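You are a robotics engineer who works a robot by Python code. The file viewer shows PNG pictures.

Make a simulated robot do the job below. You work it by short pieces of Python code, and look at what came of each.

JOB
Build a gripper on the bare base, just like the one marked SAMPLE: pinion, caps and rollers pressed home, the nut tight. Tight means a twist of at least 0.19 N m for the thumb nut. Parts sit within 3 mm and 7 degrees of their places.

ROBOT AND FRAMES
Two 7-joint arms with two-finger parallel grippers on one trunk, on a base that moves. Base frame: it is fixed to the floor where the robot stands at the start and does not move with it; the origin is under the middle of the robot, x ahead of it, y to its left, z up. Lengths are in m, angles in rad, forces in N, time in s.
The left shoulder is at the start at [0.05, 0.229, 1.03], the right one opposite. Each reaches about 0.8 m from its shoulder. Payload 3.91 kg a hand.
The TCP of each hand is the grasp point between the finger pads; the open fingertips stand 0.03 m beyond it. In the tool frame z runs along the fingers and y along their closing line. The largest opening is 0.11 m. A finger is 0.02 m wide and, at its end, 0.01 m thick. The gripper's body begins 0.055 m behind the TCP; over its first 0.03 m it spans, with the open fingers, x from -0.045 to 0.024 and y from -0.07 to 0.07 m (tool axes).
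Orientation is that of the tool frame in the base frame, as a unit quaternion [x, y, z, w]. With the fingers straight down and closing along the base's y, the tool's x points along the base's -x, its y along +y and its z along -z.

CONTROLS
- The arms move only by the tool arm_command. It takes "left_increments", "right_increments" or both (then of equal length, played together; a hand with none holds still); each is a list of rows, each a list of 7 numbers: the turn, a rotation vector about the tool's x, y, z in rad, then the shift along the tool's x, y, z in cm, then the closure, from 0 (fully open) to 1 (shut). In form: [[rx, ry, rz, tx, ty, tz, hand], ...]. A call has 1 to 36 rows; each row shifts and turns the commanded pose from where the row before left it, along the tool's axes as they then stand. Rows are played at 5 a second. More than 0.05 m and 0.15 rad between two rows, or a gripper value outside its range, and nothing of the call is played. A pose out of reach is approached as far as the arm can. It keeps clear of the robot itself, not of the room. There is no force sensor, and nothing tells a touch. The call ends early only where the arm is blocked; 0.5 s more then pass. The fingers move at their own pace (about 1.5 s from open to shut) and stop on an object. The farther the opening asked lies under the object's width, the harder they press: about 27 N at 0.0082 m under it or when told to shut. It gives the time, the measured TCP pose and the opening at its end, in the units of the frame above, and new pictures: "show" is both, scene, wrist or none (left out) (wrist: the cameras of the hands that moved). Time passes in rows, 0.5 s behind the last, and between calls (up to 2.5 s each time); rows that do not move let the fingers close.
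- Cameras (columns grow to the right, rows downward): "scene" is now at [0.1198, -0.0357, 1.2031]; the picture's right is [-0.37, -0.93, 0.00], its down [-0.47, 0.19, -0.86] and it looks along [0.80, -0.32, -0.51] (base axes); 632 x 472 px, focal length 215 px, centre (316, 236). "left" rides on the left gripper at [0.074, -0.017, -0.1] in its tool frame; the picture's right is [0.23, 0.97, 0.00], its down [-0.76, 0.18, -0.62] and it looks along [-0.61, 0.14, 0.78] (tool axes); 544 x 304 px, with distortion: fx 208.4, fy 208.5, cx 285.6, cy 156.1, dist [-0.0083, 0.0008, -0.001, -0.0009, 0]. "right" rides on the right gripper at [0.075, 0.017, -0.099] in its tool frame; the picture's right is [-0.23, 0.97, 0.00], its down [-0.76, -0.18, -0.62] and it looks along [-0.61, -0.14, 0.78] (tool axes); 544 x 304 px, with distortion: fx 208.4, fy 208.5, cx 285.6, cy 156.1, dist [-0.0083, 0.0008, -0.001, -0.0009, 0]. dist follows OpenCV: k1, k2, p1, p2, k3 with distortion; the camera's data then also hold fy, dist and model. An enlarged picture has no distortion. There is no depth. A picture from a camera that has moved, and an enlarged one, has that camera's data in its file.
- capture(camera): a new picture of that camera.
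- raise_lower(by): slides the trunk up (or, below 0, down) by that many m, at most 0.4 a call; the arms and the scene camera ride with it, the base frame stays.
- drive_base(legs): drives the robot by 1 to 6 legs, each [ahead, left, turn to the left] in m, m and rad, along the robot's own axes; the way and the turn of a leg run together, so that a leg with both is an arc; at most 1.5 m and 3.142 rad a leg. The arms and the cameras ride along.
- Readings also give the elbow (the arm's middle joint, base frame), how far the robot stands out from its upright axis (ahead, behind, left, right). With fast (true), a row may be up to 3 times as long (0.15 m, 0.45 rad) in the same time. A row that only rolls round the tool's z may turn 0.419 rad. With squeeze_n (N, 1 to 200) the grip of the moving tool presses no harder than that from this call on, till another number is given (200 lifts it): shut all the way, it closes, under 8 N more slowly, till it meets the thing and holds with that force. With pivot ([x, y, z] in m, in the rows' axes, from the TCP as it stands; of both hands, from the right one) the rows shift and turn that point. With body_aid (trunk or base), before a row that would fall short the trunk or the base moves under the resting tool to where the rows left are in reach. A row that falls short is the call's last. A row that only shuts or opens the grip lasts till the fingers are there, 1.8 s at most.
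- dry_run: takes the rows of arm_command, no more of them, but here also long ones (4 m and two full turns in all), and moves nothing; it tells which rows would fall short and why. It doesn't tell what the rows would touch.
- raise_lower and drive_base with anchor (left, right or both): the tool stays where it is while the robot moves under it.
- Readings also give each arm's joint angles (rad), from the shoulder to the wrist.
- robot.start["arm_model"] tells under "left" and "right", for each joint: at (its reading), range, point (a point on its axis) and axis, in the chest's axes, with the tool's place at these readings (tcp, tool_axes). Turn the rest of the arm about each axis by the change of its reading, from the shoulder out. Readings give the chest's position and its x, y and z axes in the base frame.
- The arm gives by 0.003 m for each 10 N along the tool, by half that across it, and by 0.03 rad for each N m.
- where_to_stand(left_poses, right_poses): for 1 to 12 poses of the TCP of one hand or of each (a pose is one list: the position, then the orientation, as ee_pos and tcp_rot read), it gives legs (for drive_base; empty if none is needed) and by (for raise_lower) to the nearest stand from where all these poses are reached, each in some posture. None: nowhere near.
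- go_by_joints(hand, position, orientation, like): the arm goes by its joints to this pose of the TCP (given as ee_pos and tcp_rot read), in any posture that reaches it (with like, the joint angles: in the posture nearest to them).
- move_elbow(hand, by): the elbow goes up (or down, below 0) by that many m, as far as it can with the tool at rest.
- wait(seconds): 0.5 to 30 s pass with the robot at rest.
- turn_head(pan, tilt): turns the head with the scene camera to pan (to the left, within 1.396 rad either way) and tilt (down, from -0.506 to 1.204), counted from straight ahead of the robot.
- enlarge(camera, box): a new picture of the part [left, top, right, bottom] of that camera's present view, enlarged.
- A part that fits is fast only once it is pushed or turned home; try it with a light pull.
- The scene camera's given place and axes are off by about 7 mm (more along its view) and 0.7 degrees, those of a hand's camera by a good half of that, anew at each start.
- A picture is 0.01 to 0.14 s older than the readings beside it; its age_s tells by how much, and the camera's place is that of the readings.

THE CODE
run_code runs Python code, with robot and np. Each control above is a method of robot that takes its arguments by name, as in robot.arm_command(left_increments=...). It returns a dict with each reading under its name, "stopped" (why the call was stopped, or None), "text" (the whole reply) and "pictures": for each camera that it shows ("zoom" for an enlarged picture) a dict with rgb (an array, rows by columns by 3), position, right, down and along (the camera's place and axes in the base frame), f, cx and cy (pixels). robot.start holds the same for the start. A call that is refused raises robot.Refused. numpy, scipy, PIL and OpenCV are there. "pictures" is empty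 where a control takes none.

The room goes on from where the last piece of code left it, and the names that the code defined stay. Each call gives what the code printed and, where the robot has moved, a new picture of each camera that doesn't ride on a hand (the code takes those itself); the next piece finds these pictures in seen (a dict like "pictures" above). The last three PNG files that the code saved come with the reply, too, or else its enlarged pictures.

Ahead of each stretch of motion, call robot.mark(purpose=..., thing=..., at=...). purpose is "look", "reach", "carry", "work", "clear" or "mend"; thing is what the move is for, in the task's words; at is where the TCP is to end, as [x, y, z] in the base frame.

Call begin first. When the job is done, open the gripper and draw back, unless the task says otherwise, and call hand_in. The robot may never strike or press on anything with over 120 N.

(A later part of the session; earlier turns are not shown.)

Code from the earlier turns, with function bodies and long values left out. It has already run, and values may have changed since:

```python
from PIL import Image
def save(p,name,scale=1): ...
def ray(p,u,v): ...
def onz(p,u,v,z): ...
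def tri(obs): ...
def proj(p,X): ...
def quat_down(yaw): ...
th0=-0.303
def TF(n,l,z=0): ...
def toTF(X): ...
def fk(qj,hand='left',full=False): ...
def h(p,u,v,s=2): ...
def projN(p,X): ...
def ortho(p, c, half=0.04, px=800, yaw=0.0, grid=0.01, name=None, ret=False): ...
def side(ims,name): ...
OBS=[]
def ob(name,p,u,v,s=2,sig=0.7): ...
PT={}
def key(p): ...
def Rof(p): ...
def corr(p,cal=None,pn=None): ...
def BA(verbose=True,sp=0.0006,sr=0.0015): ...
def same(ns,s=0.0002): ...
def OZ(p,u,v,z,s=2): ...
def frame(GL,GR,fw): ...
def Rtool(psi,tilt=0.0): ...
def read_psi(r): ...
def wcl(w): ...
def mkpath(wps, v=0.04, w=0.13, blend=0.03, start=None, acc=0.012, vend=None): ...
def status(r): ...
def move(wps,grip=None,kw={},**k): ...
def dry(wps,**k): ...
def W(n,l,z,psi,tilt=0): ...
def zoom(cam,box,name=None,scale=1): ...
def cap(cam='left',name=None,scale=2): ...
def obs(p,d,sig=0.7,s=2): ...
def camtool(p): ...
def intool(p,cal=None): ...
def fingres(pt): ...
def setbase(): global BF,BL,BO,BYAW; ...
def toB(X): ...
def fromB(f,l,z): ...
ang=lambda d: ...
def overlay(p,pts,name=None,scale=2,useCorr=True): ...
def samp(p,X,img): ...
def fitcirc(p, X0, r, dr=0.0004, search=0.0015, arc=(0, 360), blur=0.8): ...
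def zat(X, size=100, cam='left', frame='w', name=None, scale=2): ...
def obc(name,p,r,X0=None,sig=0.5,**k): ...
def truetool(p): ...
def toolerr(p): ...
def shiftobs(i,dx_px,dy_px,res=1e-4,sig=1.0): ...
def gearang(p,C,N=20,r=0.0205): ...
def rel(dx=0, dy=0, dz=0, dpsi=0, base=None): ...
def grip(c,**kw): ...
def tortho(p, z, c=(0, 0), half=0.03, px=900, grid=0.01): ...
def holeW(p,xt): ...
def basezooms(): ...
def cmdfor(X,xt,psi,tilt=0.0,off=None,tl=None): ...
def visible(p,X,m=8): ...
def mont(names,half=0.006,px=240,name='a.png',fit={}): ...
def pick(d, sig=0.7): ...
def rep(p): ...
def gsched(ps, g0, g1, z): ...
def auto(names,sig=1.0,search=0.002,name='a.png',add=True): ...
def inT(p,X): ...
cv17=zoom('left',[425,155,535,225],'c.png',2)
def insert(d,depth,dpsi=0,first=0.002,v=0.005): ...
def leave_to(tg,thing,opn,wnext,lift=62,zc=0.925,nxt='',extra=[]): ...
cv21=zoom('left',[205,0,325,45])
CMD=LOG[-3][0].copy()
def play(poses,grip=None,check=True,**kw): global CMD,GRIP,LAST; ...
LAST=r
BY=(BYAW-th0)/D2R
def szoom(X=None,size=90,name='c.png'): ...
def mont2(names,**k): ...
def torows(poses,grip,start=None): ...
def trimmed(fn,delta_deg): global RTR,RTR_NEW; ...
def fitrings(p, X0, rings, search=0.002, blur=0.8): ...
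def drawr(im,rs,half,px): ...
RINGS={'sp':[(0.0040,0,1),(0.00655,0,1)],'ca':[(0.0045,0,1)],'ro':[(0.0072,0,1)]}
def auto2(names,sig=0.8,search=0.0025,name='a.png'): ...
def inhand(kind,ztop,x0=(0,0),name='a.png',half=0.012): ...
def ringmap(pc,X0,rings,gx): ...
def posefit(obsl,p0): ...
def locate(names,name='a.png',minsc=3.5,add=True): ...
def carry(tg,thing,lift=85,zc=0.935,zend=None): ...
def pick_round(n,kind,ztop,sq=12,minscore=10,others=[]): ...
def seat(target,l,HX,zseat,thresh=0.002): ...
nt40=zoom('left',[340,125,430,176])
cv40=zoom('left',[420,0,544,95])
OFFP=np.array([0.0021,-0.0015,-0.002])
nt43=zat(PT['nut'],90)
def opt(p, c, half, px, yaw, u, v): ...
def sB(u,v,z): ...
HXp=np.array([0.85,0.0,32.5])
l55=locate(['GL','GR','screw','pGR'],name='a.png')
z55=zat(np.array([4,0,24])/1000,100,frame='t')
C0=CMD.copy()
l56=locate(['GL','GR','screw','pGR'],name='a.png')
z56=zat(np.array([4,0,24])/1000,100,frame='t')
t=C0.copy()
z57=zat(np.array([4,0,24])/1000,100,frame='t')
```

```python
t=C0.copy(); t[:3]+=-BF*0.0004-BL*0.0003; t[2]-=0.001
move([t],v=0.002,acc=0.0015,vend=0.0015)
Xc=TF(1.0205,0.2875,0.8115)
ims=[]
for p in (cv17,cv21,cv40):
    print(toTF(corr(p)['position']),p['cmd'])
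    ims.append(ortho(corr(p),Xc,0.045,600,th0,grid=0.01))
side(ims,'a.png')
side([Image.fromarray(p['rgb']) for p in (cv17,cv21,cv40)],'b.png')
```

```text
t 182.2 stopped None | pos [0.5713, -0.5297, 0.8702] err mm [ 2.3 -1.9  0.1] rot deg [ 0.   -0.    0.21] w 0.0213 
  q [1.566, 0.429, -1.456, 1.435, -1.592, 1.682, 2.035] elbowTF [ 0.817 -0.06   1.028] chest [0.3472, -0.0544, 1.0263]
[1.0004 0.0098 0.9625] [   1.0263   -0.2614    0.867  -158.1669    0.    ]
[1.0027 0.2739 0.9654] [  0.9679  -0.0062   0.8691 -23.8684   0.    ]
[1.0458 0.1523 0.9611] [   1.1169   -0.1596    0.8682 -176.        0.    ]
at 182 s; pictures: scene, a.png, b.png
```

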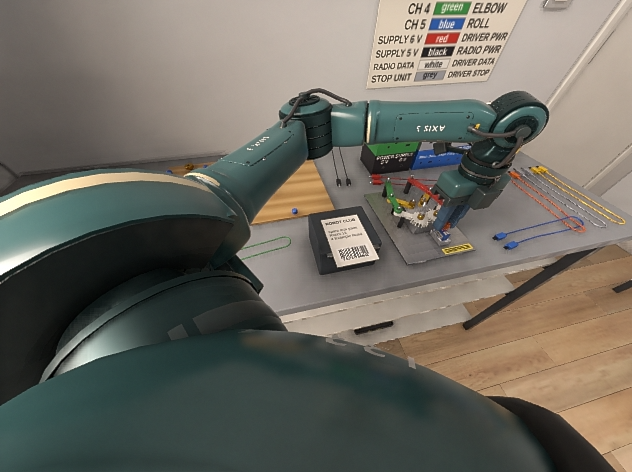

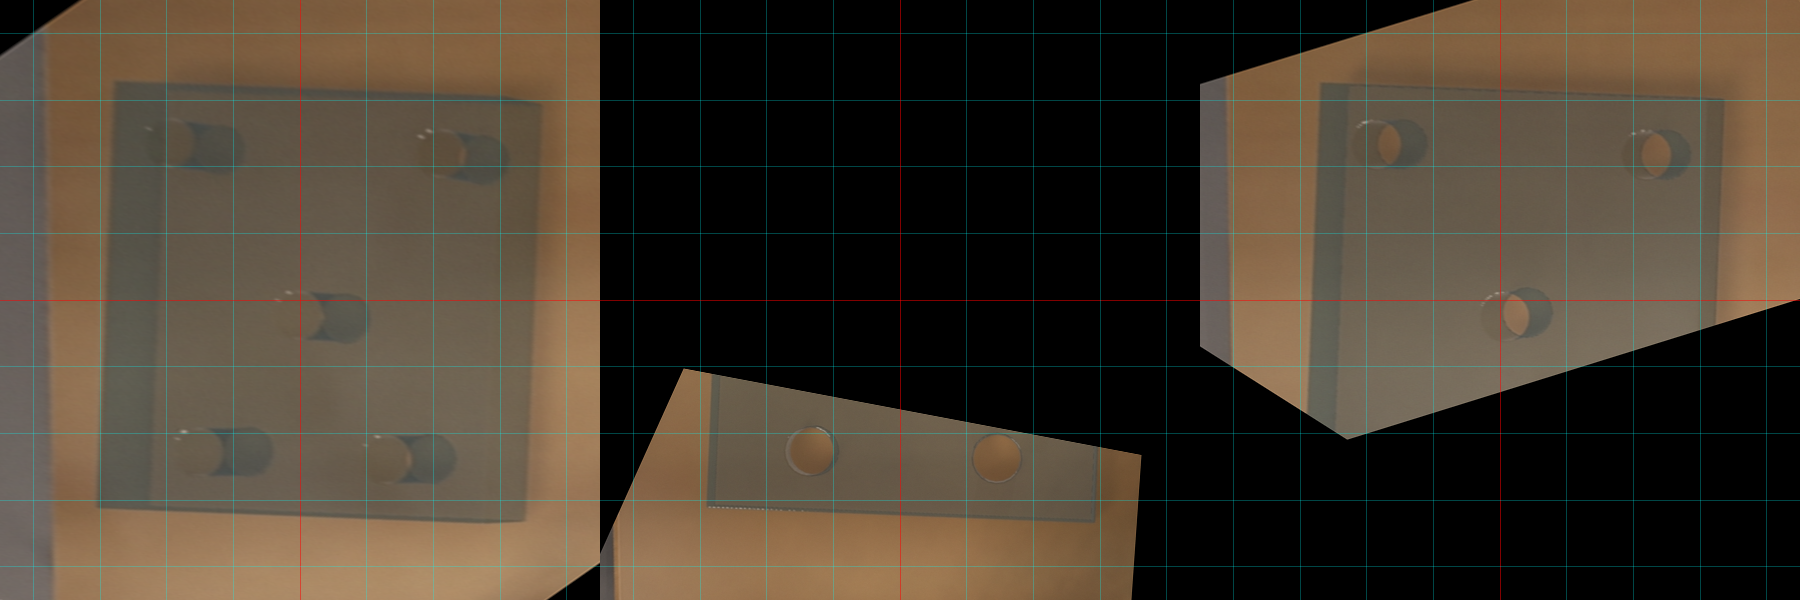

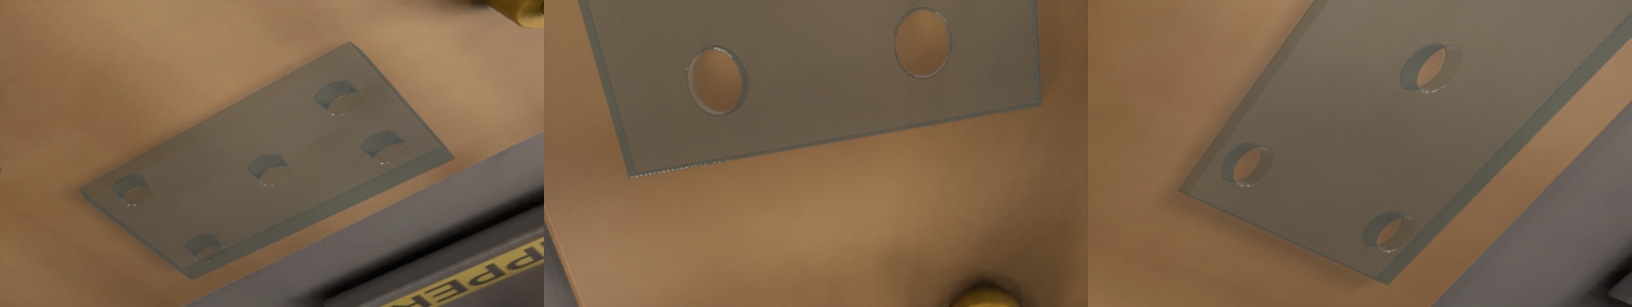

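```python
PT['cover']=TF(1.0203,0.2861,0.8125)
tg=cmdfor(PT['cover'],[0,0,46],-2.1,off=OFFP); print(tg)
leave_to(tg,'pinion',0.030,0.070,lift=62,zc=0.925,nxt='cover')
g58=cap('left','a.png')
z58=zat(PT['cover']+np.array([0.008,0,0]),190)
print(inT(z58,PT['cover']))
side([tortho(z58,46,(0,0),0.04,960,0.01)],'b.png')
szoom(fromB(-10,-10,840),70)
```

```text
[ 1.057  -0.03    0.8605 -2.1     0.    ]
t 182.8 stopped None | pos [0.5714, -0.5301, 0.8678] err mm [ 2.4 -2.3 -2.3] rot deg [ 0.   -0.    0.21] w 0.0305 
  q [1.562, 0.429, -1.457, 1.436, -1.593, 1.679, 2.035] elbowTF [ 0.815 -0.059  1.027] chest [0.3472, -0.0545, 1.0262]
25 rows: every row is in reach
t 188.2 stopped None | pos [1.0587, -0.032, 0.8563] err mm [ 1.7 -2.  -4.2] rot deg [ 0.11 -0.02  0.12] w 0.0703 
  q [1.421, 2.077, -1.464, 1.48, -1.499, 1.553, 0.386] elbowTF [0.737 0.386 1.052] chest [0.3469, -0.0542, 1.0283]
[ 1.2935 -0.4486 45.2083]
at 188 s; pictures: scene, a.png, b.png, c.png
```

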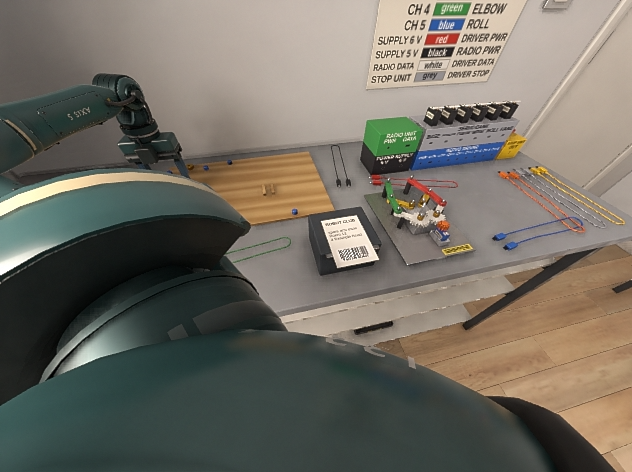

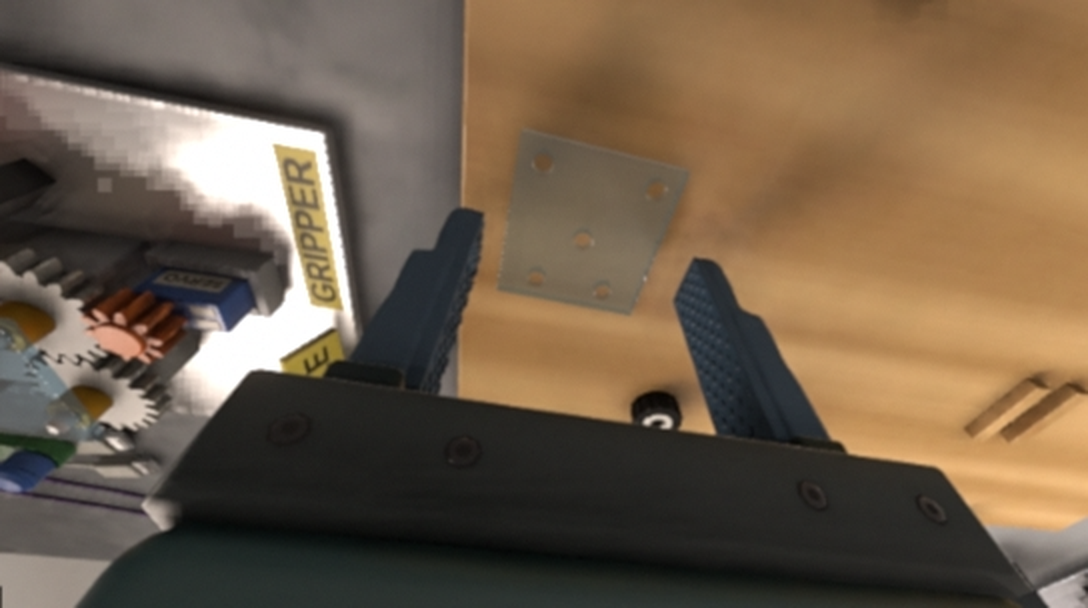

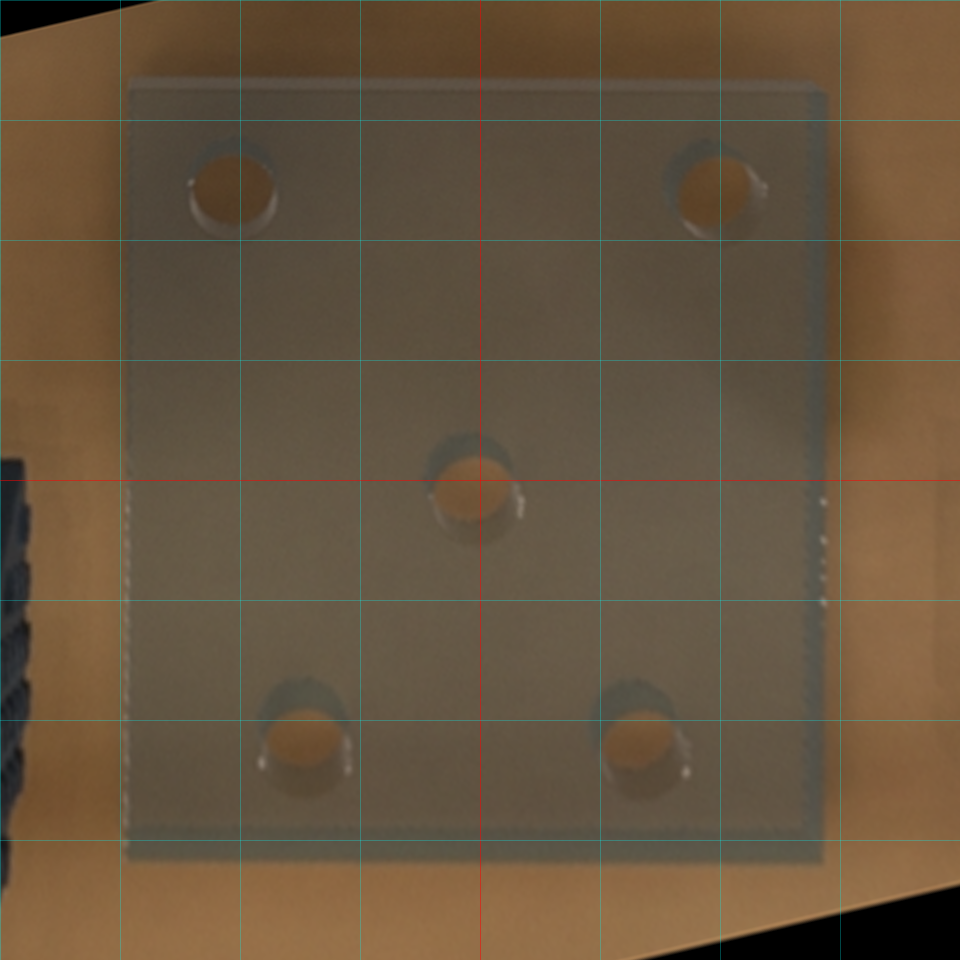

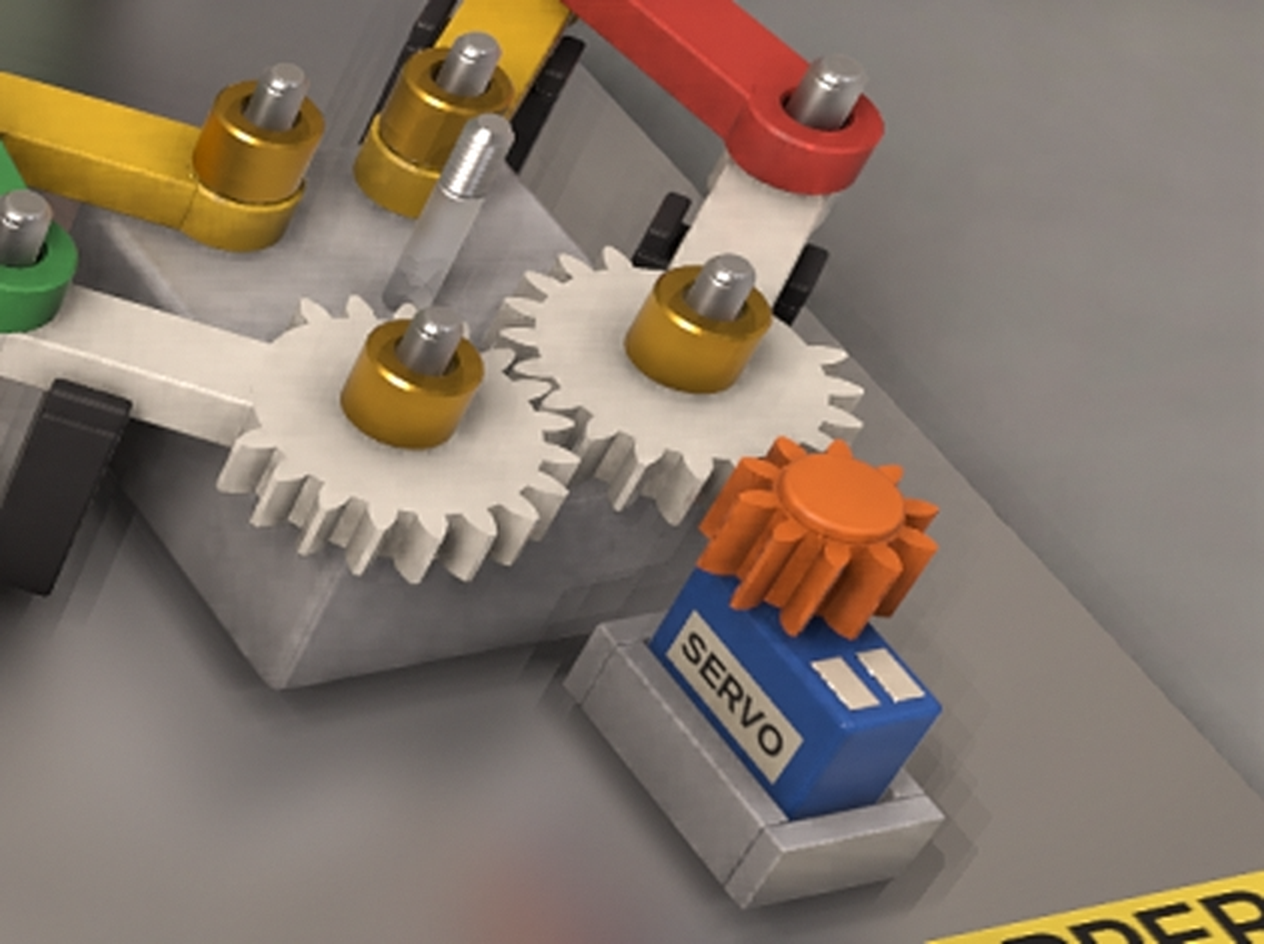

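```python
move([rel(0.2,-0.2,-19.0,-0.2)],v=0.008,acc=0.004,vend=0.002)
g59=cap('left','a.png')
z59=zat(np.array([8,0,26])/1000,220,frame='t')
side([tortho(z59,26.4,(0,0),0.04,960,0.01)],'b.png')
```

```text
t 189.7 stopped None | pos [1.0584, -0.0326, 0.8377] err mm [ 1.1 -2.8 -3.8] rot deg [ 0.11 -0.02  0.32] w 0.0703 
  q [1.421, 2.073, -1.524, 1.48, -1.494, 1.494, 0.386] elbowTF [0.738 0.387 1.049] chest [0.3469, -0.0543, 1.0283]
at 190 s; pictures: scene, a.png, b.png
```

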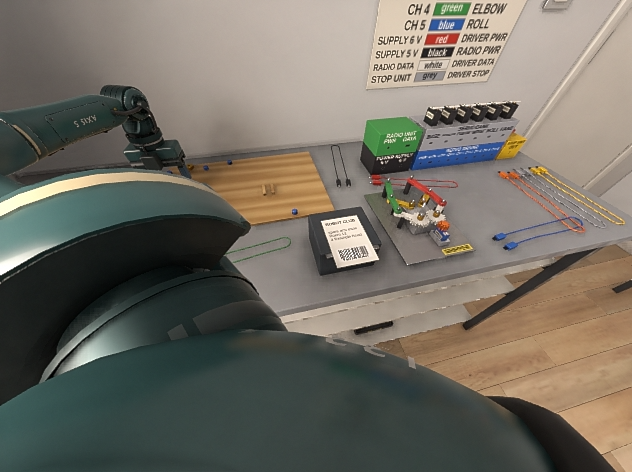

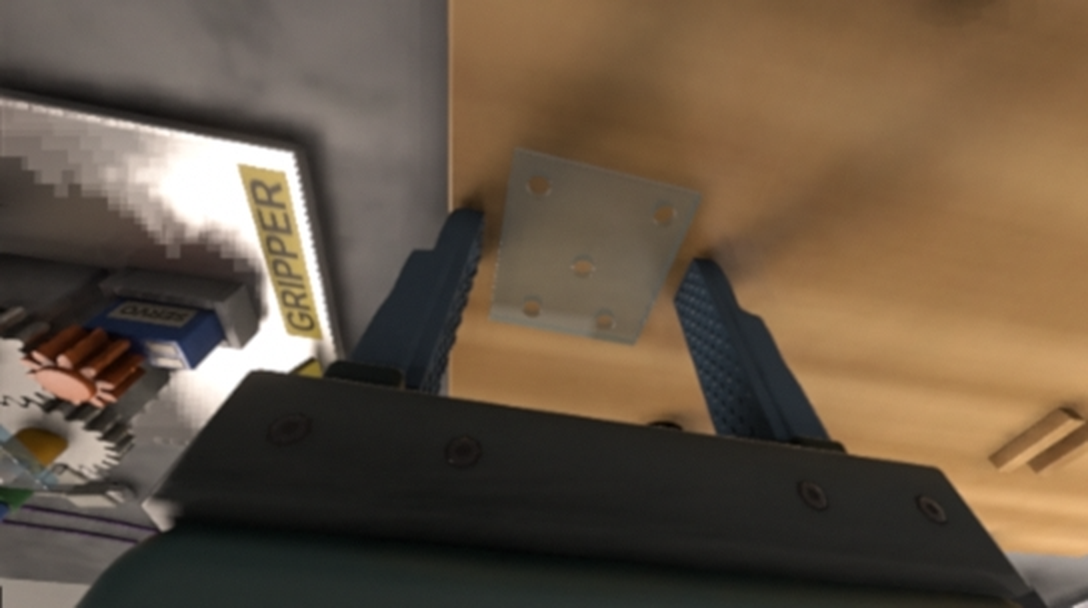

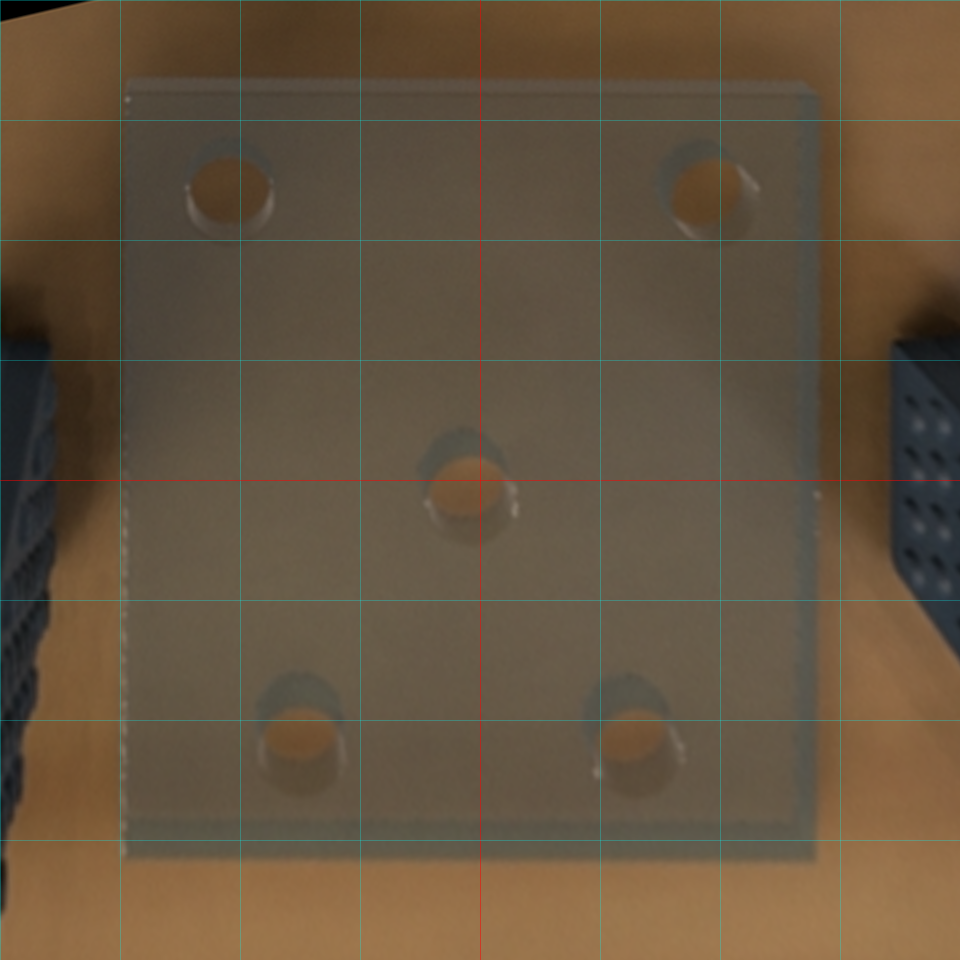

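```python
grip(1.0,squeeze_n=14)
z60=zat(np.array([8,0,26])/1000,220,frame='t')
zc_=26.7
H0={'GLh':(23,20.3),'GRh':(23,-20.3),'sc':(-2,0),'YLh':(-23,14),'YRh':(-23,-14)}
def coverm(name='a.png',z=26.7):
    ims=[]
    for n,(x,y) in H0.items():
        p=zat(np.array([x,y,z])/1000,70,frame='t')
        im=drawr(tortho(p,z,(x,y),0.007,280,0.001),[0.00375],0.007,280); ims.append(im)
    side(ims,name)
coverm()
side([tortho(z60,26.7,(0,0),0.04,960,0.01)],'b.png')
```

```text
t 190.6 stopped None | pos [1.0582, -0.0325, 0.8376] err mm [ 0.9 -2.7 -3.9] rot deg [ 0.21 -0.15 -0.04] w 0.0572 
  q [1.419, 2.073, -1.524, 1.48, -1.492, 1.494, 0.38] elbowTF [0.738 0.387 1.049] chest [0.3469, -0.0542, 1.0282]
at 191 s; pictures: scene, a.png, b.png
```

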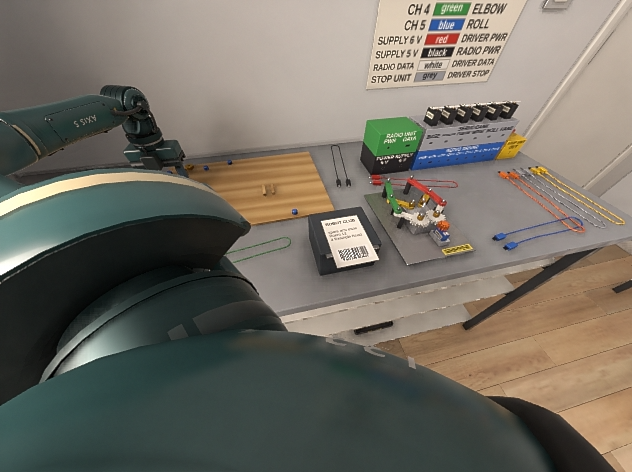

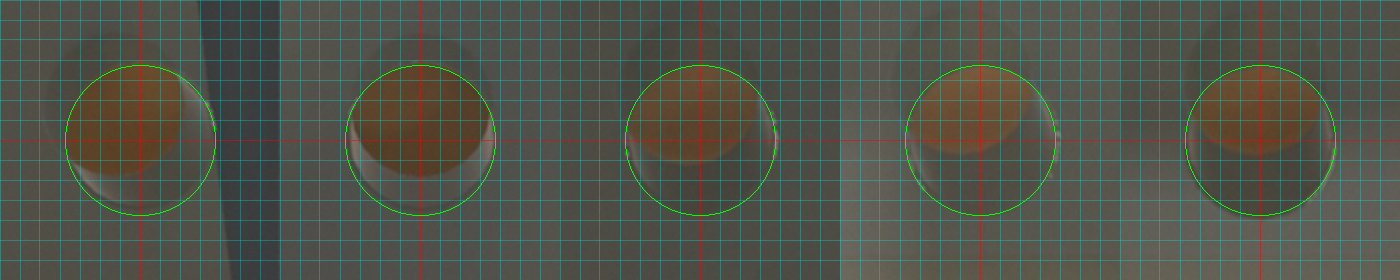

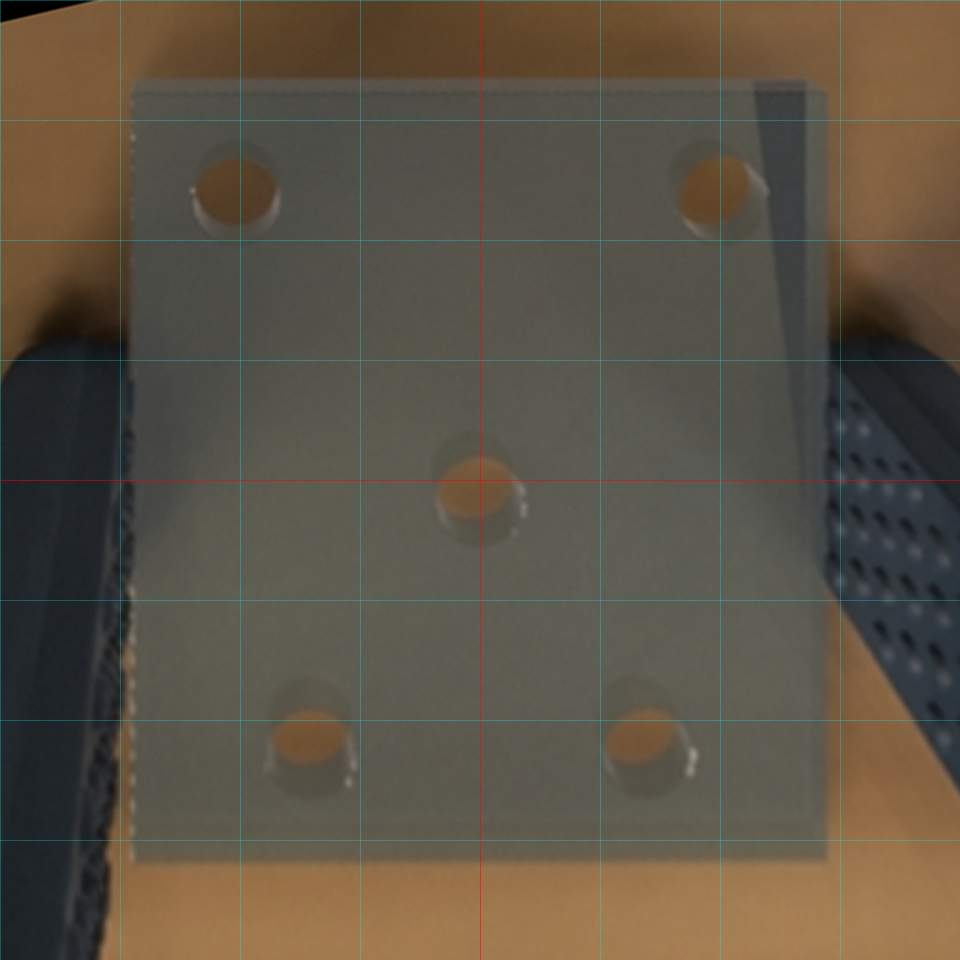

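```python
HXc=np.array([-1.9,0.0,30.7])
tg=cmdfor(fromB(25,0,872.5),HXc,BY-180); print(tg)
carry(tg,'cover',lift=95,zc=0.94,zend=0.887)
l61=locate(['GL','GR','YL','YR','screw','pGL','pGR','pYL','pYR'],name='a.png')
print(toB(holeW(l61,HXc)))
save(l61,'b.png',2)
szoom(fromB(23,0,862),70)
```

```text
[   0.6266   -0.5233    0.9043 -179.002     0.    ]
t 197.3 stopped None | pos [0.6281, -0.5271, 0.9039] err mm [ 1.5 -3.8 -0.4] rot deg [-0.    0.   -0.08] w 0.0572 
  q [1.637, 0.545, -1.461, 1.426, -1.536, 1.723, -1.22] elbowTF [ 0.837 -0.027  1.047] chest [0.3476, -0.0549, 1.0251]
used ['GR', 'screw', 'pGL'] of 9 res [0.9 1.4 0.7]
toolerr [ 2.73 -3.4  -1.6 ] [ 0.04 -0.15  0.06] PN [ 0.35 -0.36  1.01  0.14 -0.97  0.01]
[ 26.049   -0.5545 872.0042]
at 197 s; pictures: scene, a.png, b.png, c.png
```

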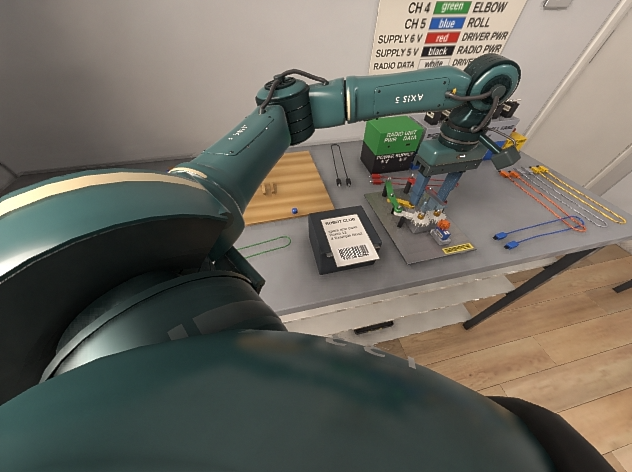

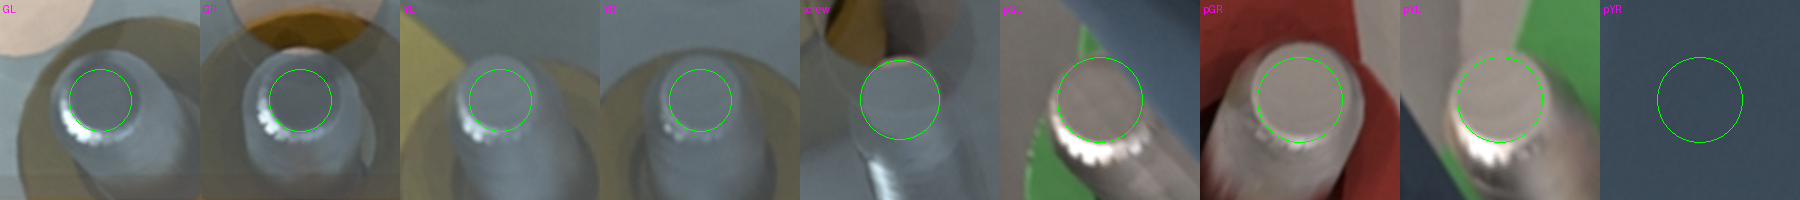

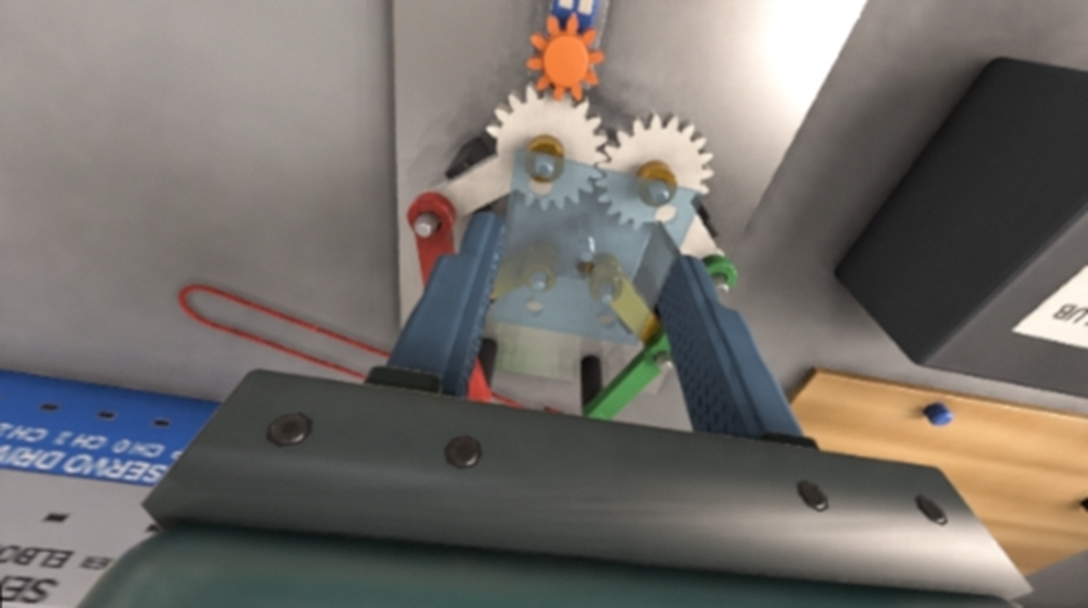

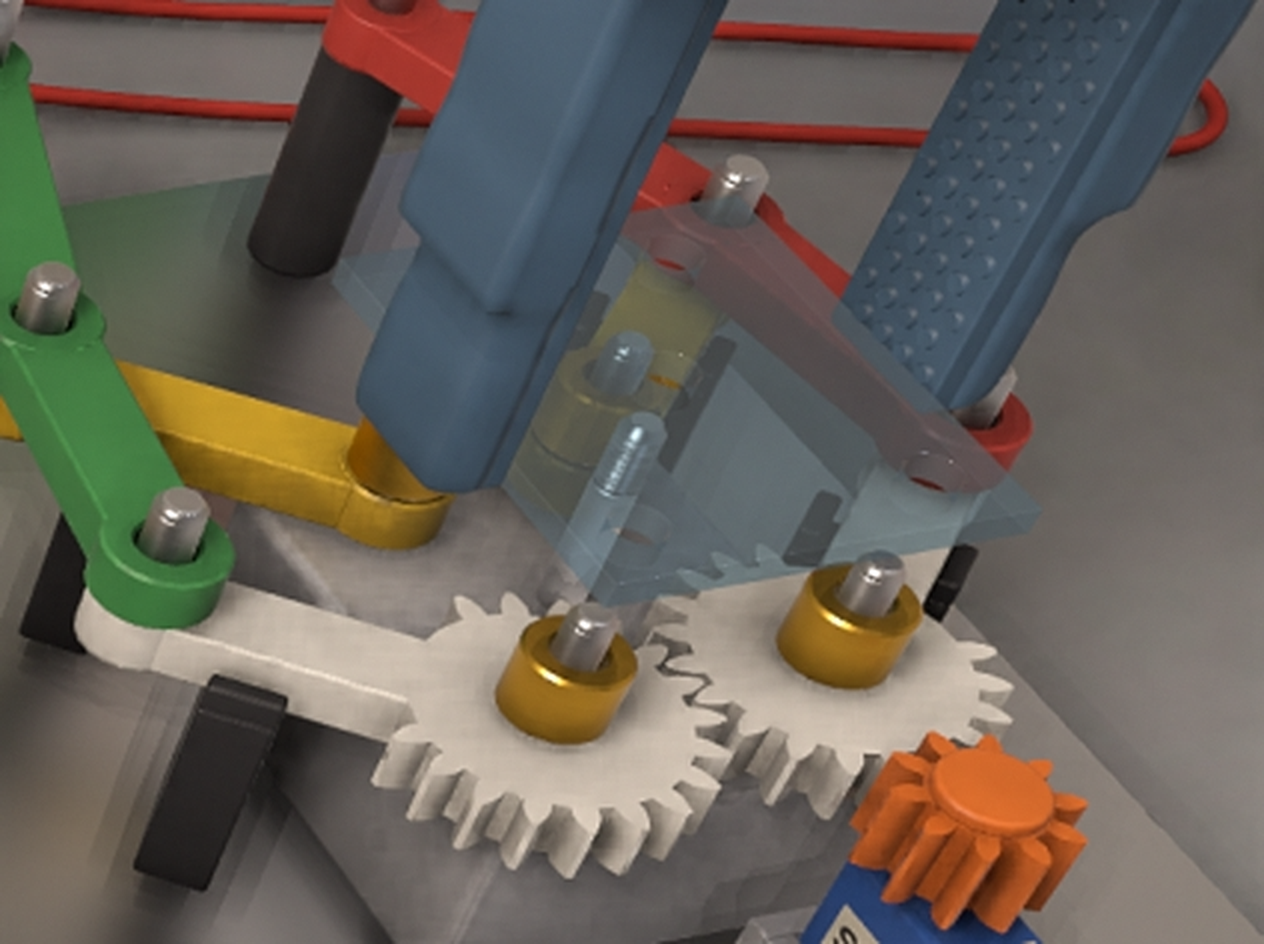

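```python
coverm('a.png')
def covoff(l):
    for h_,n in (('GLh','GL'),('GRh','GR'),('sc','screw'),('YLh','YL'),('YRh','YR')):
        x,y=H0[h_]; print(n,np.round(toB(holeW(l,[x+0.1,y,30.7]))-toB(PT[n]),2))
covoff(l61)
```

```text
GL [ 1.06 -0.44  9.14]
GR [ 1.04 -0.65  9.19]
screw [ 1.09 -0.54  3.15]
YL [ 1.2  -0.48  9.3 ]
YR [ 1.07 -0.55  9.35]
at 197 s; pictures: a.png
```

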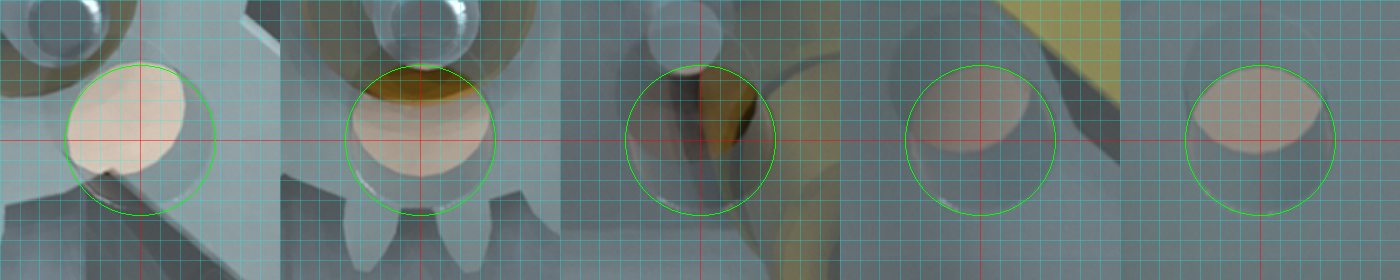

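```python
insert((-BF*0.0011+BL*0.00055)[:2],0.0156+0.0003,first=0.0015,v=0.003)
coverm('a.png')
l62=locate(['GL','GR','YL','YR','screw','pGR','pYL'],name='b.png')
covoff(l62)
szoom(fromB(23,0,856),70)
```

```text
t 199.0 stopped None | pos [0.6276, -0.5253, 0.8874] err mm [ 1.9 -2.8 -1. ] rot deg [-0.11  0.02  0.04] w 0.0572 
  q [1.611, 0.553, -1.47, 1.445, -1.553, 1.695, -1.213] elbowTF [ 0.835 -0.026  1.04 ] chest [0.3476, -0.0548, 1.0251]
used ['GR', 'screw', 'pGR', 'pYL'] of 7 res [2.  2.  2.2 0.5]
toolerr [ 2.58 -2.99 -1.31] [ 0.08 -0.01 -0.1 ] PN [-0.45  0.23  0.68 -0.43  2.09 -2.02]
GL [-0.32  0.52 -6.42]
GR [-0.45  0.3  -6.37]
screw [ -0.34   0.35 -12.47]
YL [-0.19  0.35 -6.38]
YR [-0.4   0.28 -6.32]
at 199 s; pictures: scene, a.png, b.png, c.png
```

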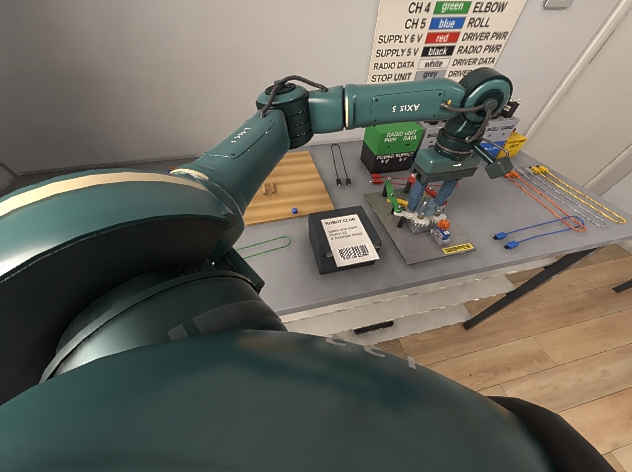

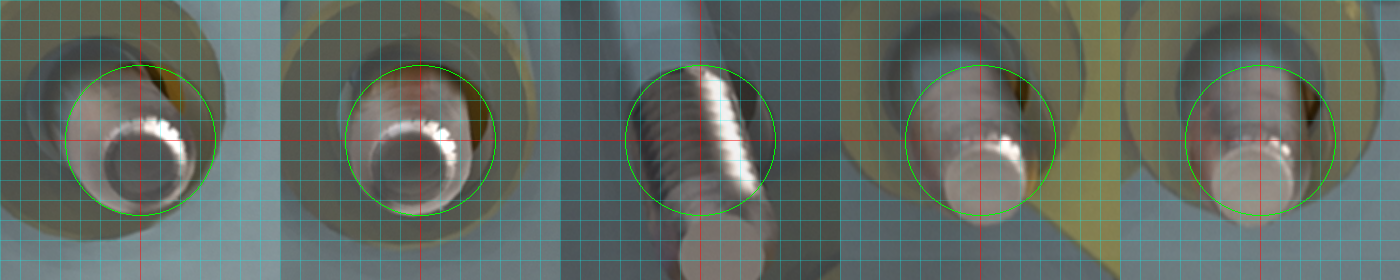

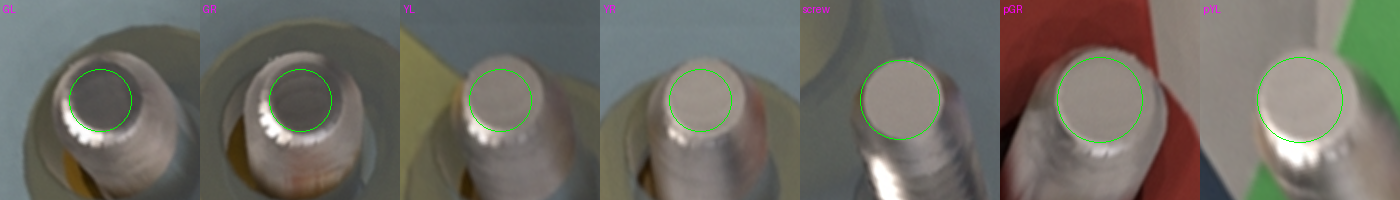

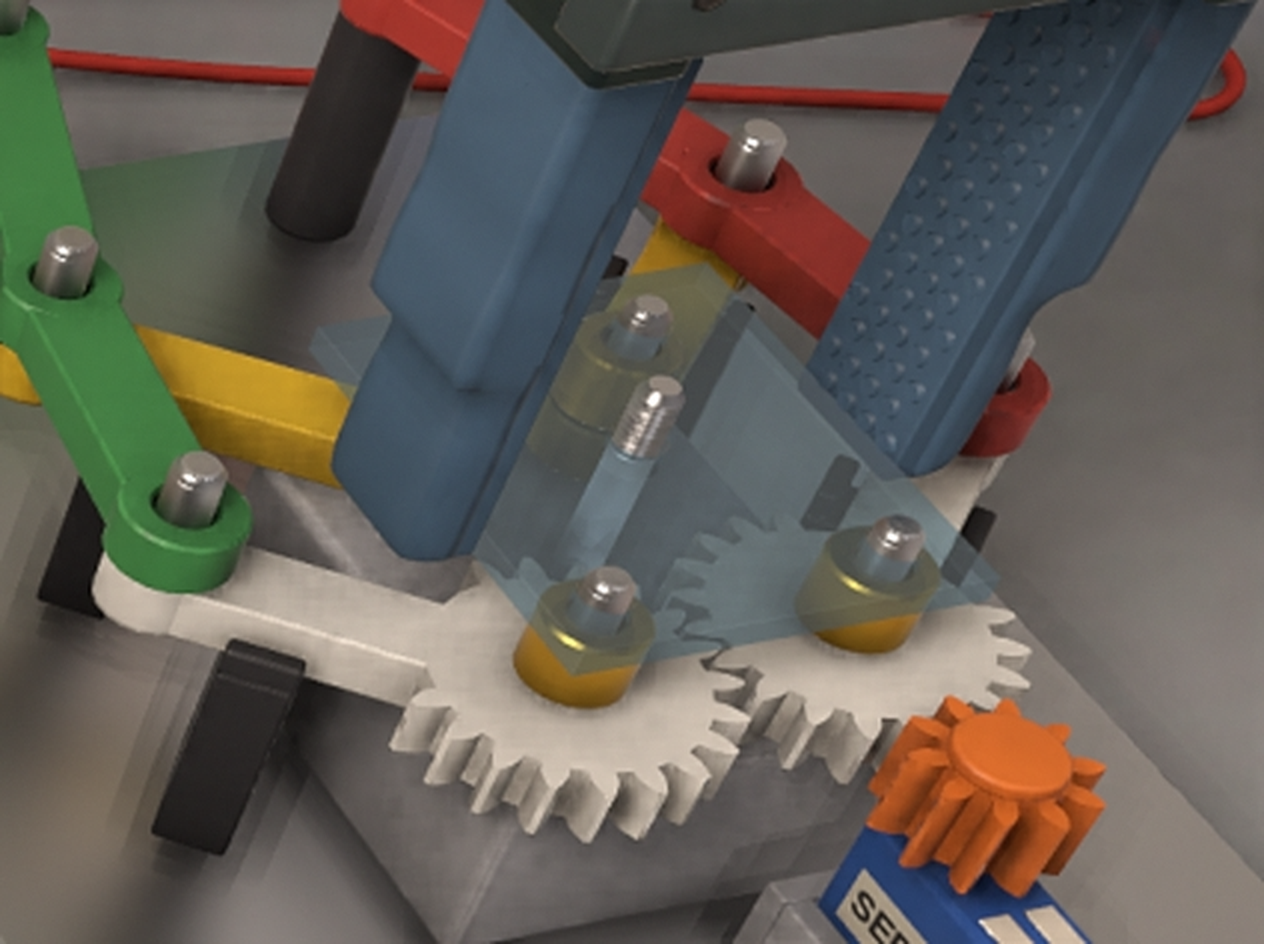

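```python
print(toTF(PT['nut']),toTF(PT['s_nut']))
ims=[]
for p in (nt40,nt43):
    print(toTF(corr(p)['position']),p['cmd'])
    ims.append(ortho(corr(p),PT['nut'],0.024,600,th0,grid=0.005))
side(ims,'a.png')
side([Image.fromarray(p['rgb']).resize((816,460)) for p in (nt40,nt43)],'b.png')
ims=[]
for nm in ('sA','sC','sD','zs'):
    p=globals()[nm]
    try:
        u,v=projN(corr(p),PT['s_nut']); print(nm,p['rgb'].shape,p['cam'],toTF(corr(p)['position']),u,v,p['f'])
        ims.append(Image.fromarray(p['rgb']).crop((int(u-90),int(v-70),int(u+90),int(v+110))).resize((450,450),Image.BICUBIC))
    except Exception as e: print(nm,e)
side(ims,'c.png')
```

```text
[1.1192 0.2633 0.8261] [0.9554 0.4878 0.8745]
[1.0458 0.1523 0.9611] [   1.1169   -0.1596    0.8682 -176.        0.    ]
[1.0672 0.0891 0.9595] [   1.1193   -0.2321    0.8667 -180.        0.    ]
sA (472, 632, 3) scene [0.4083 0.0942 1.2151] 376.0691230665208 149.44828492671024 1359.5
sC (472, 632, 3) scene [0.4083 0.0942 1.2151] 238.28608150491732 141.73107962685336 2091.6
sD (307, 544, 3) left [0.6537 0.1907 1.2018] 305.227215169735 235.9230065628201 1676.6
zs (472, 632, 3) scene [0.3514 0.1742 1.1866] 359.26653409984635 181.01571606860563 1269.2
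at 199 s; pictures: a.png, b.png, c.png
```

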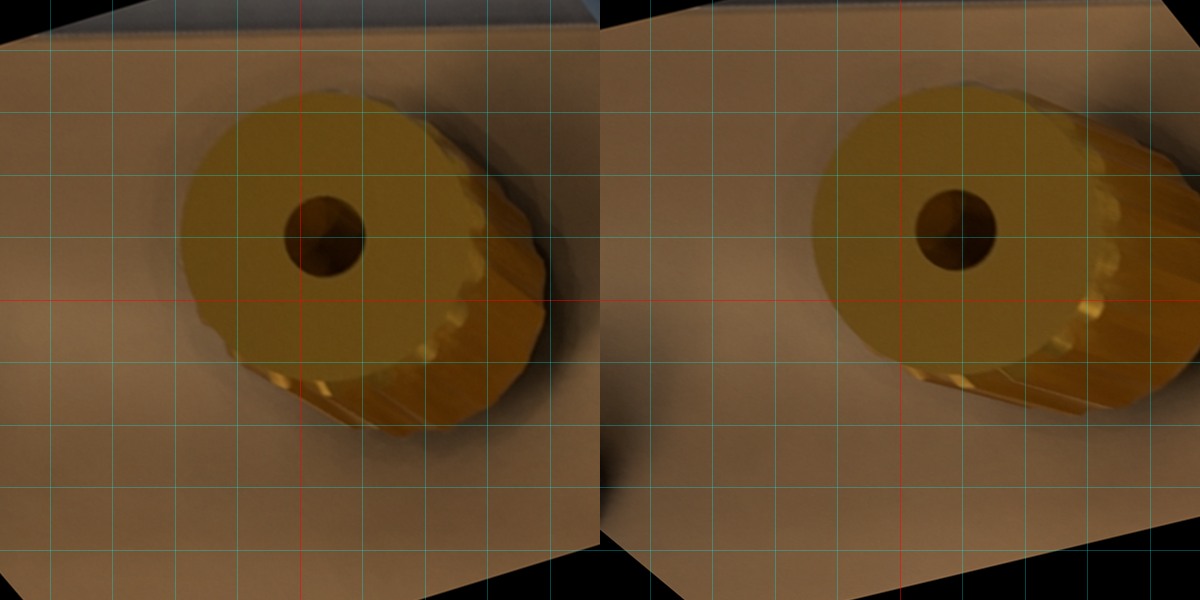

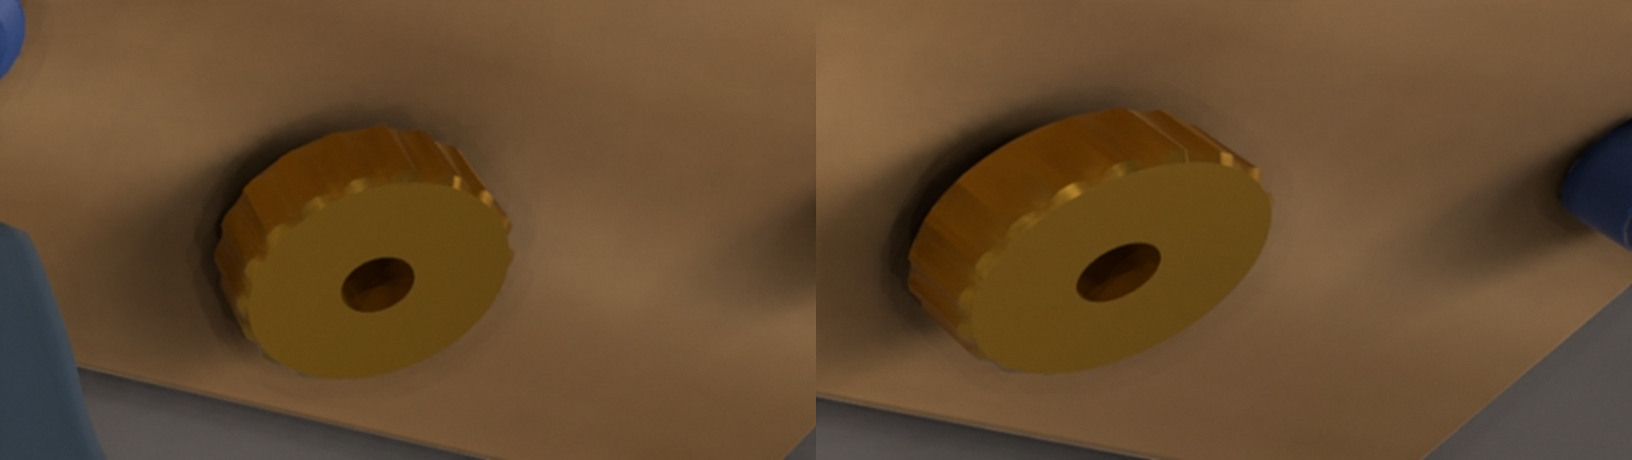

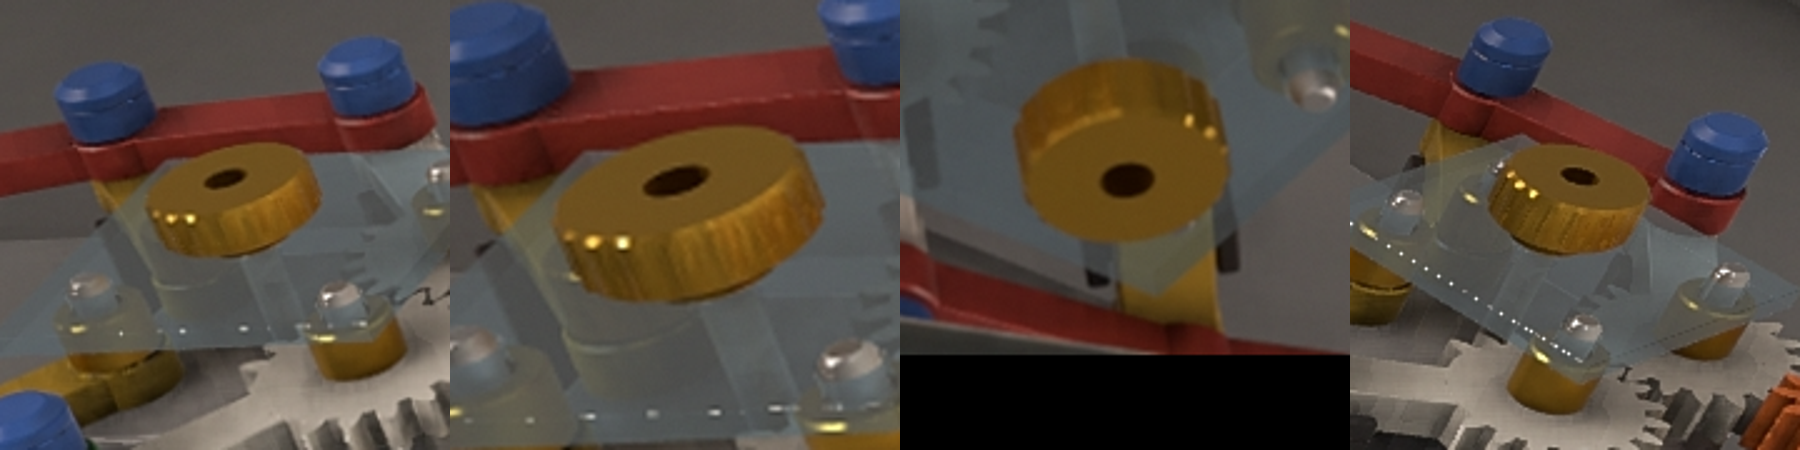

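```python
PT['nut']=TF(1.1262,0.2640,0.8225)
OBS[:]=[o for o in OBS if o[0] not in ('nut','pinion')]
RINGS['nu']=[(0.0033,0,1)]
tg=cmdfor(PT['nut'],[0.6,0,46],BY-180,off=OFFP); print(tg)
leave_to(tg,'cover',0.066,0.038,lift=50,zc=0.925,nxt='thumb nut')
g63=cap('left','a.png')
z63=zat(PT['nut'],90)
print(inT(z63,PT['nut']))
X,s=fitrings(intool(z63),inT(z63,PT['nut'])/1000,RINGS['nu'],0.004); print(X*1000,s)
side([tortho(z63,X[2]*1000,(0,0),0.016,640,0.004)],'b.png')
szoom(fromB(23,0,856),70)
```

```text
[   1.1521   -0.0828    0.8705 -179.002     0.    ]
t 199.6 stopped None | pos [0.6275, -0.5253, 0.8873] err mm [ 1.8 -2.8 -1.1] rot deg [-0.1   0.13  0.04] w 0.0663 
  q [1.611, 0.553, -1.47, 1.445, -1.553, 1.695, -1.213] elbowTF [ 0.835 -0.026  1.04 ] chest [0.3476, -0.0548, 1.0251]
24 rows: every row is in reach
t 204.8 stopped None | pos [1.1535, -0.0848, 0.8673] err mm [ 1.4 -2.  -3.2] rot deg [ 0.11 -0.02 -0.08] w 0.0381 
  q [1.435, 1.658, -1.328, 0.833, -1.637, 1.656, -2.936] elbowTF [0.829 0.296 1.033] chest [0.3476, -0.0548, 1.025]
[ 0.1162  1.506  43.2716]
[ 0.7392  1.4096 43.2716] 5.579873541671873
at 205 s; pictures: scene, a.png, b.png, c.png
```

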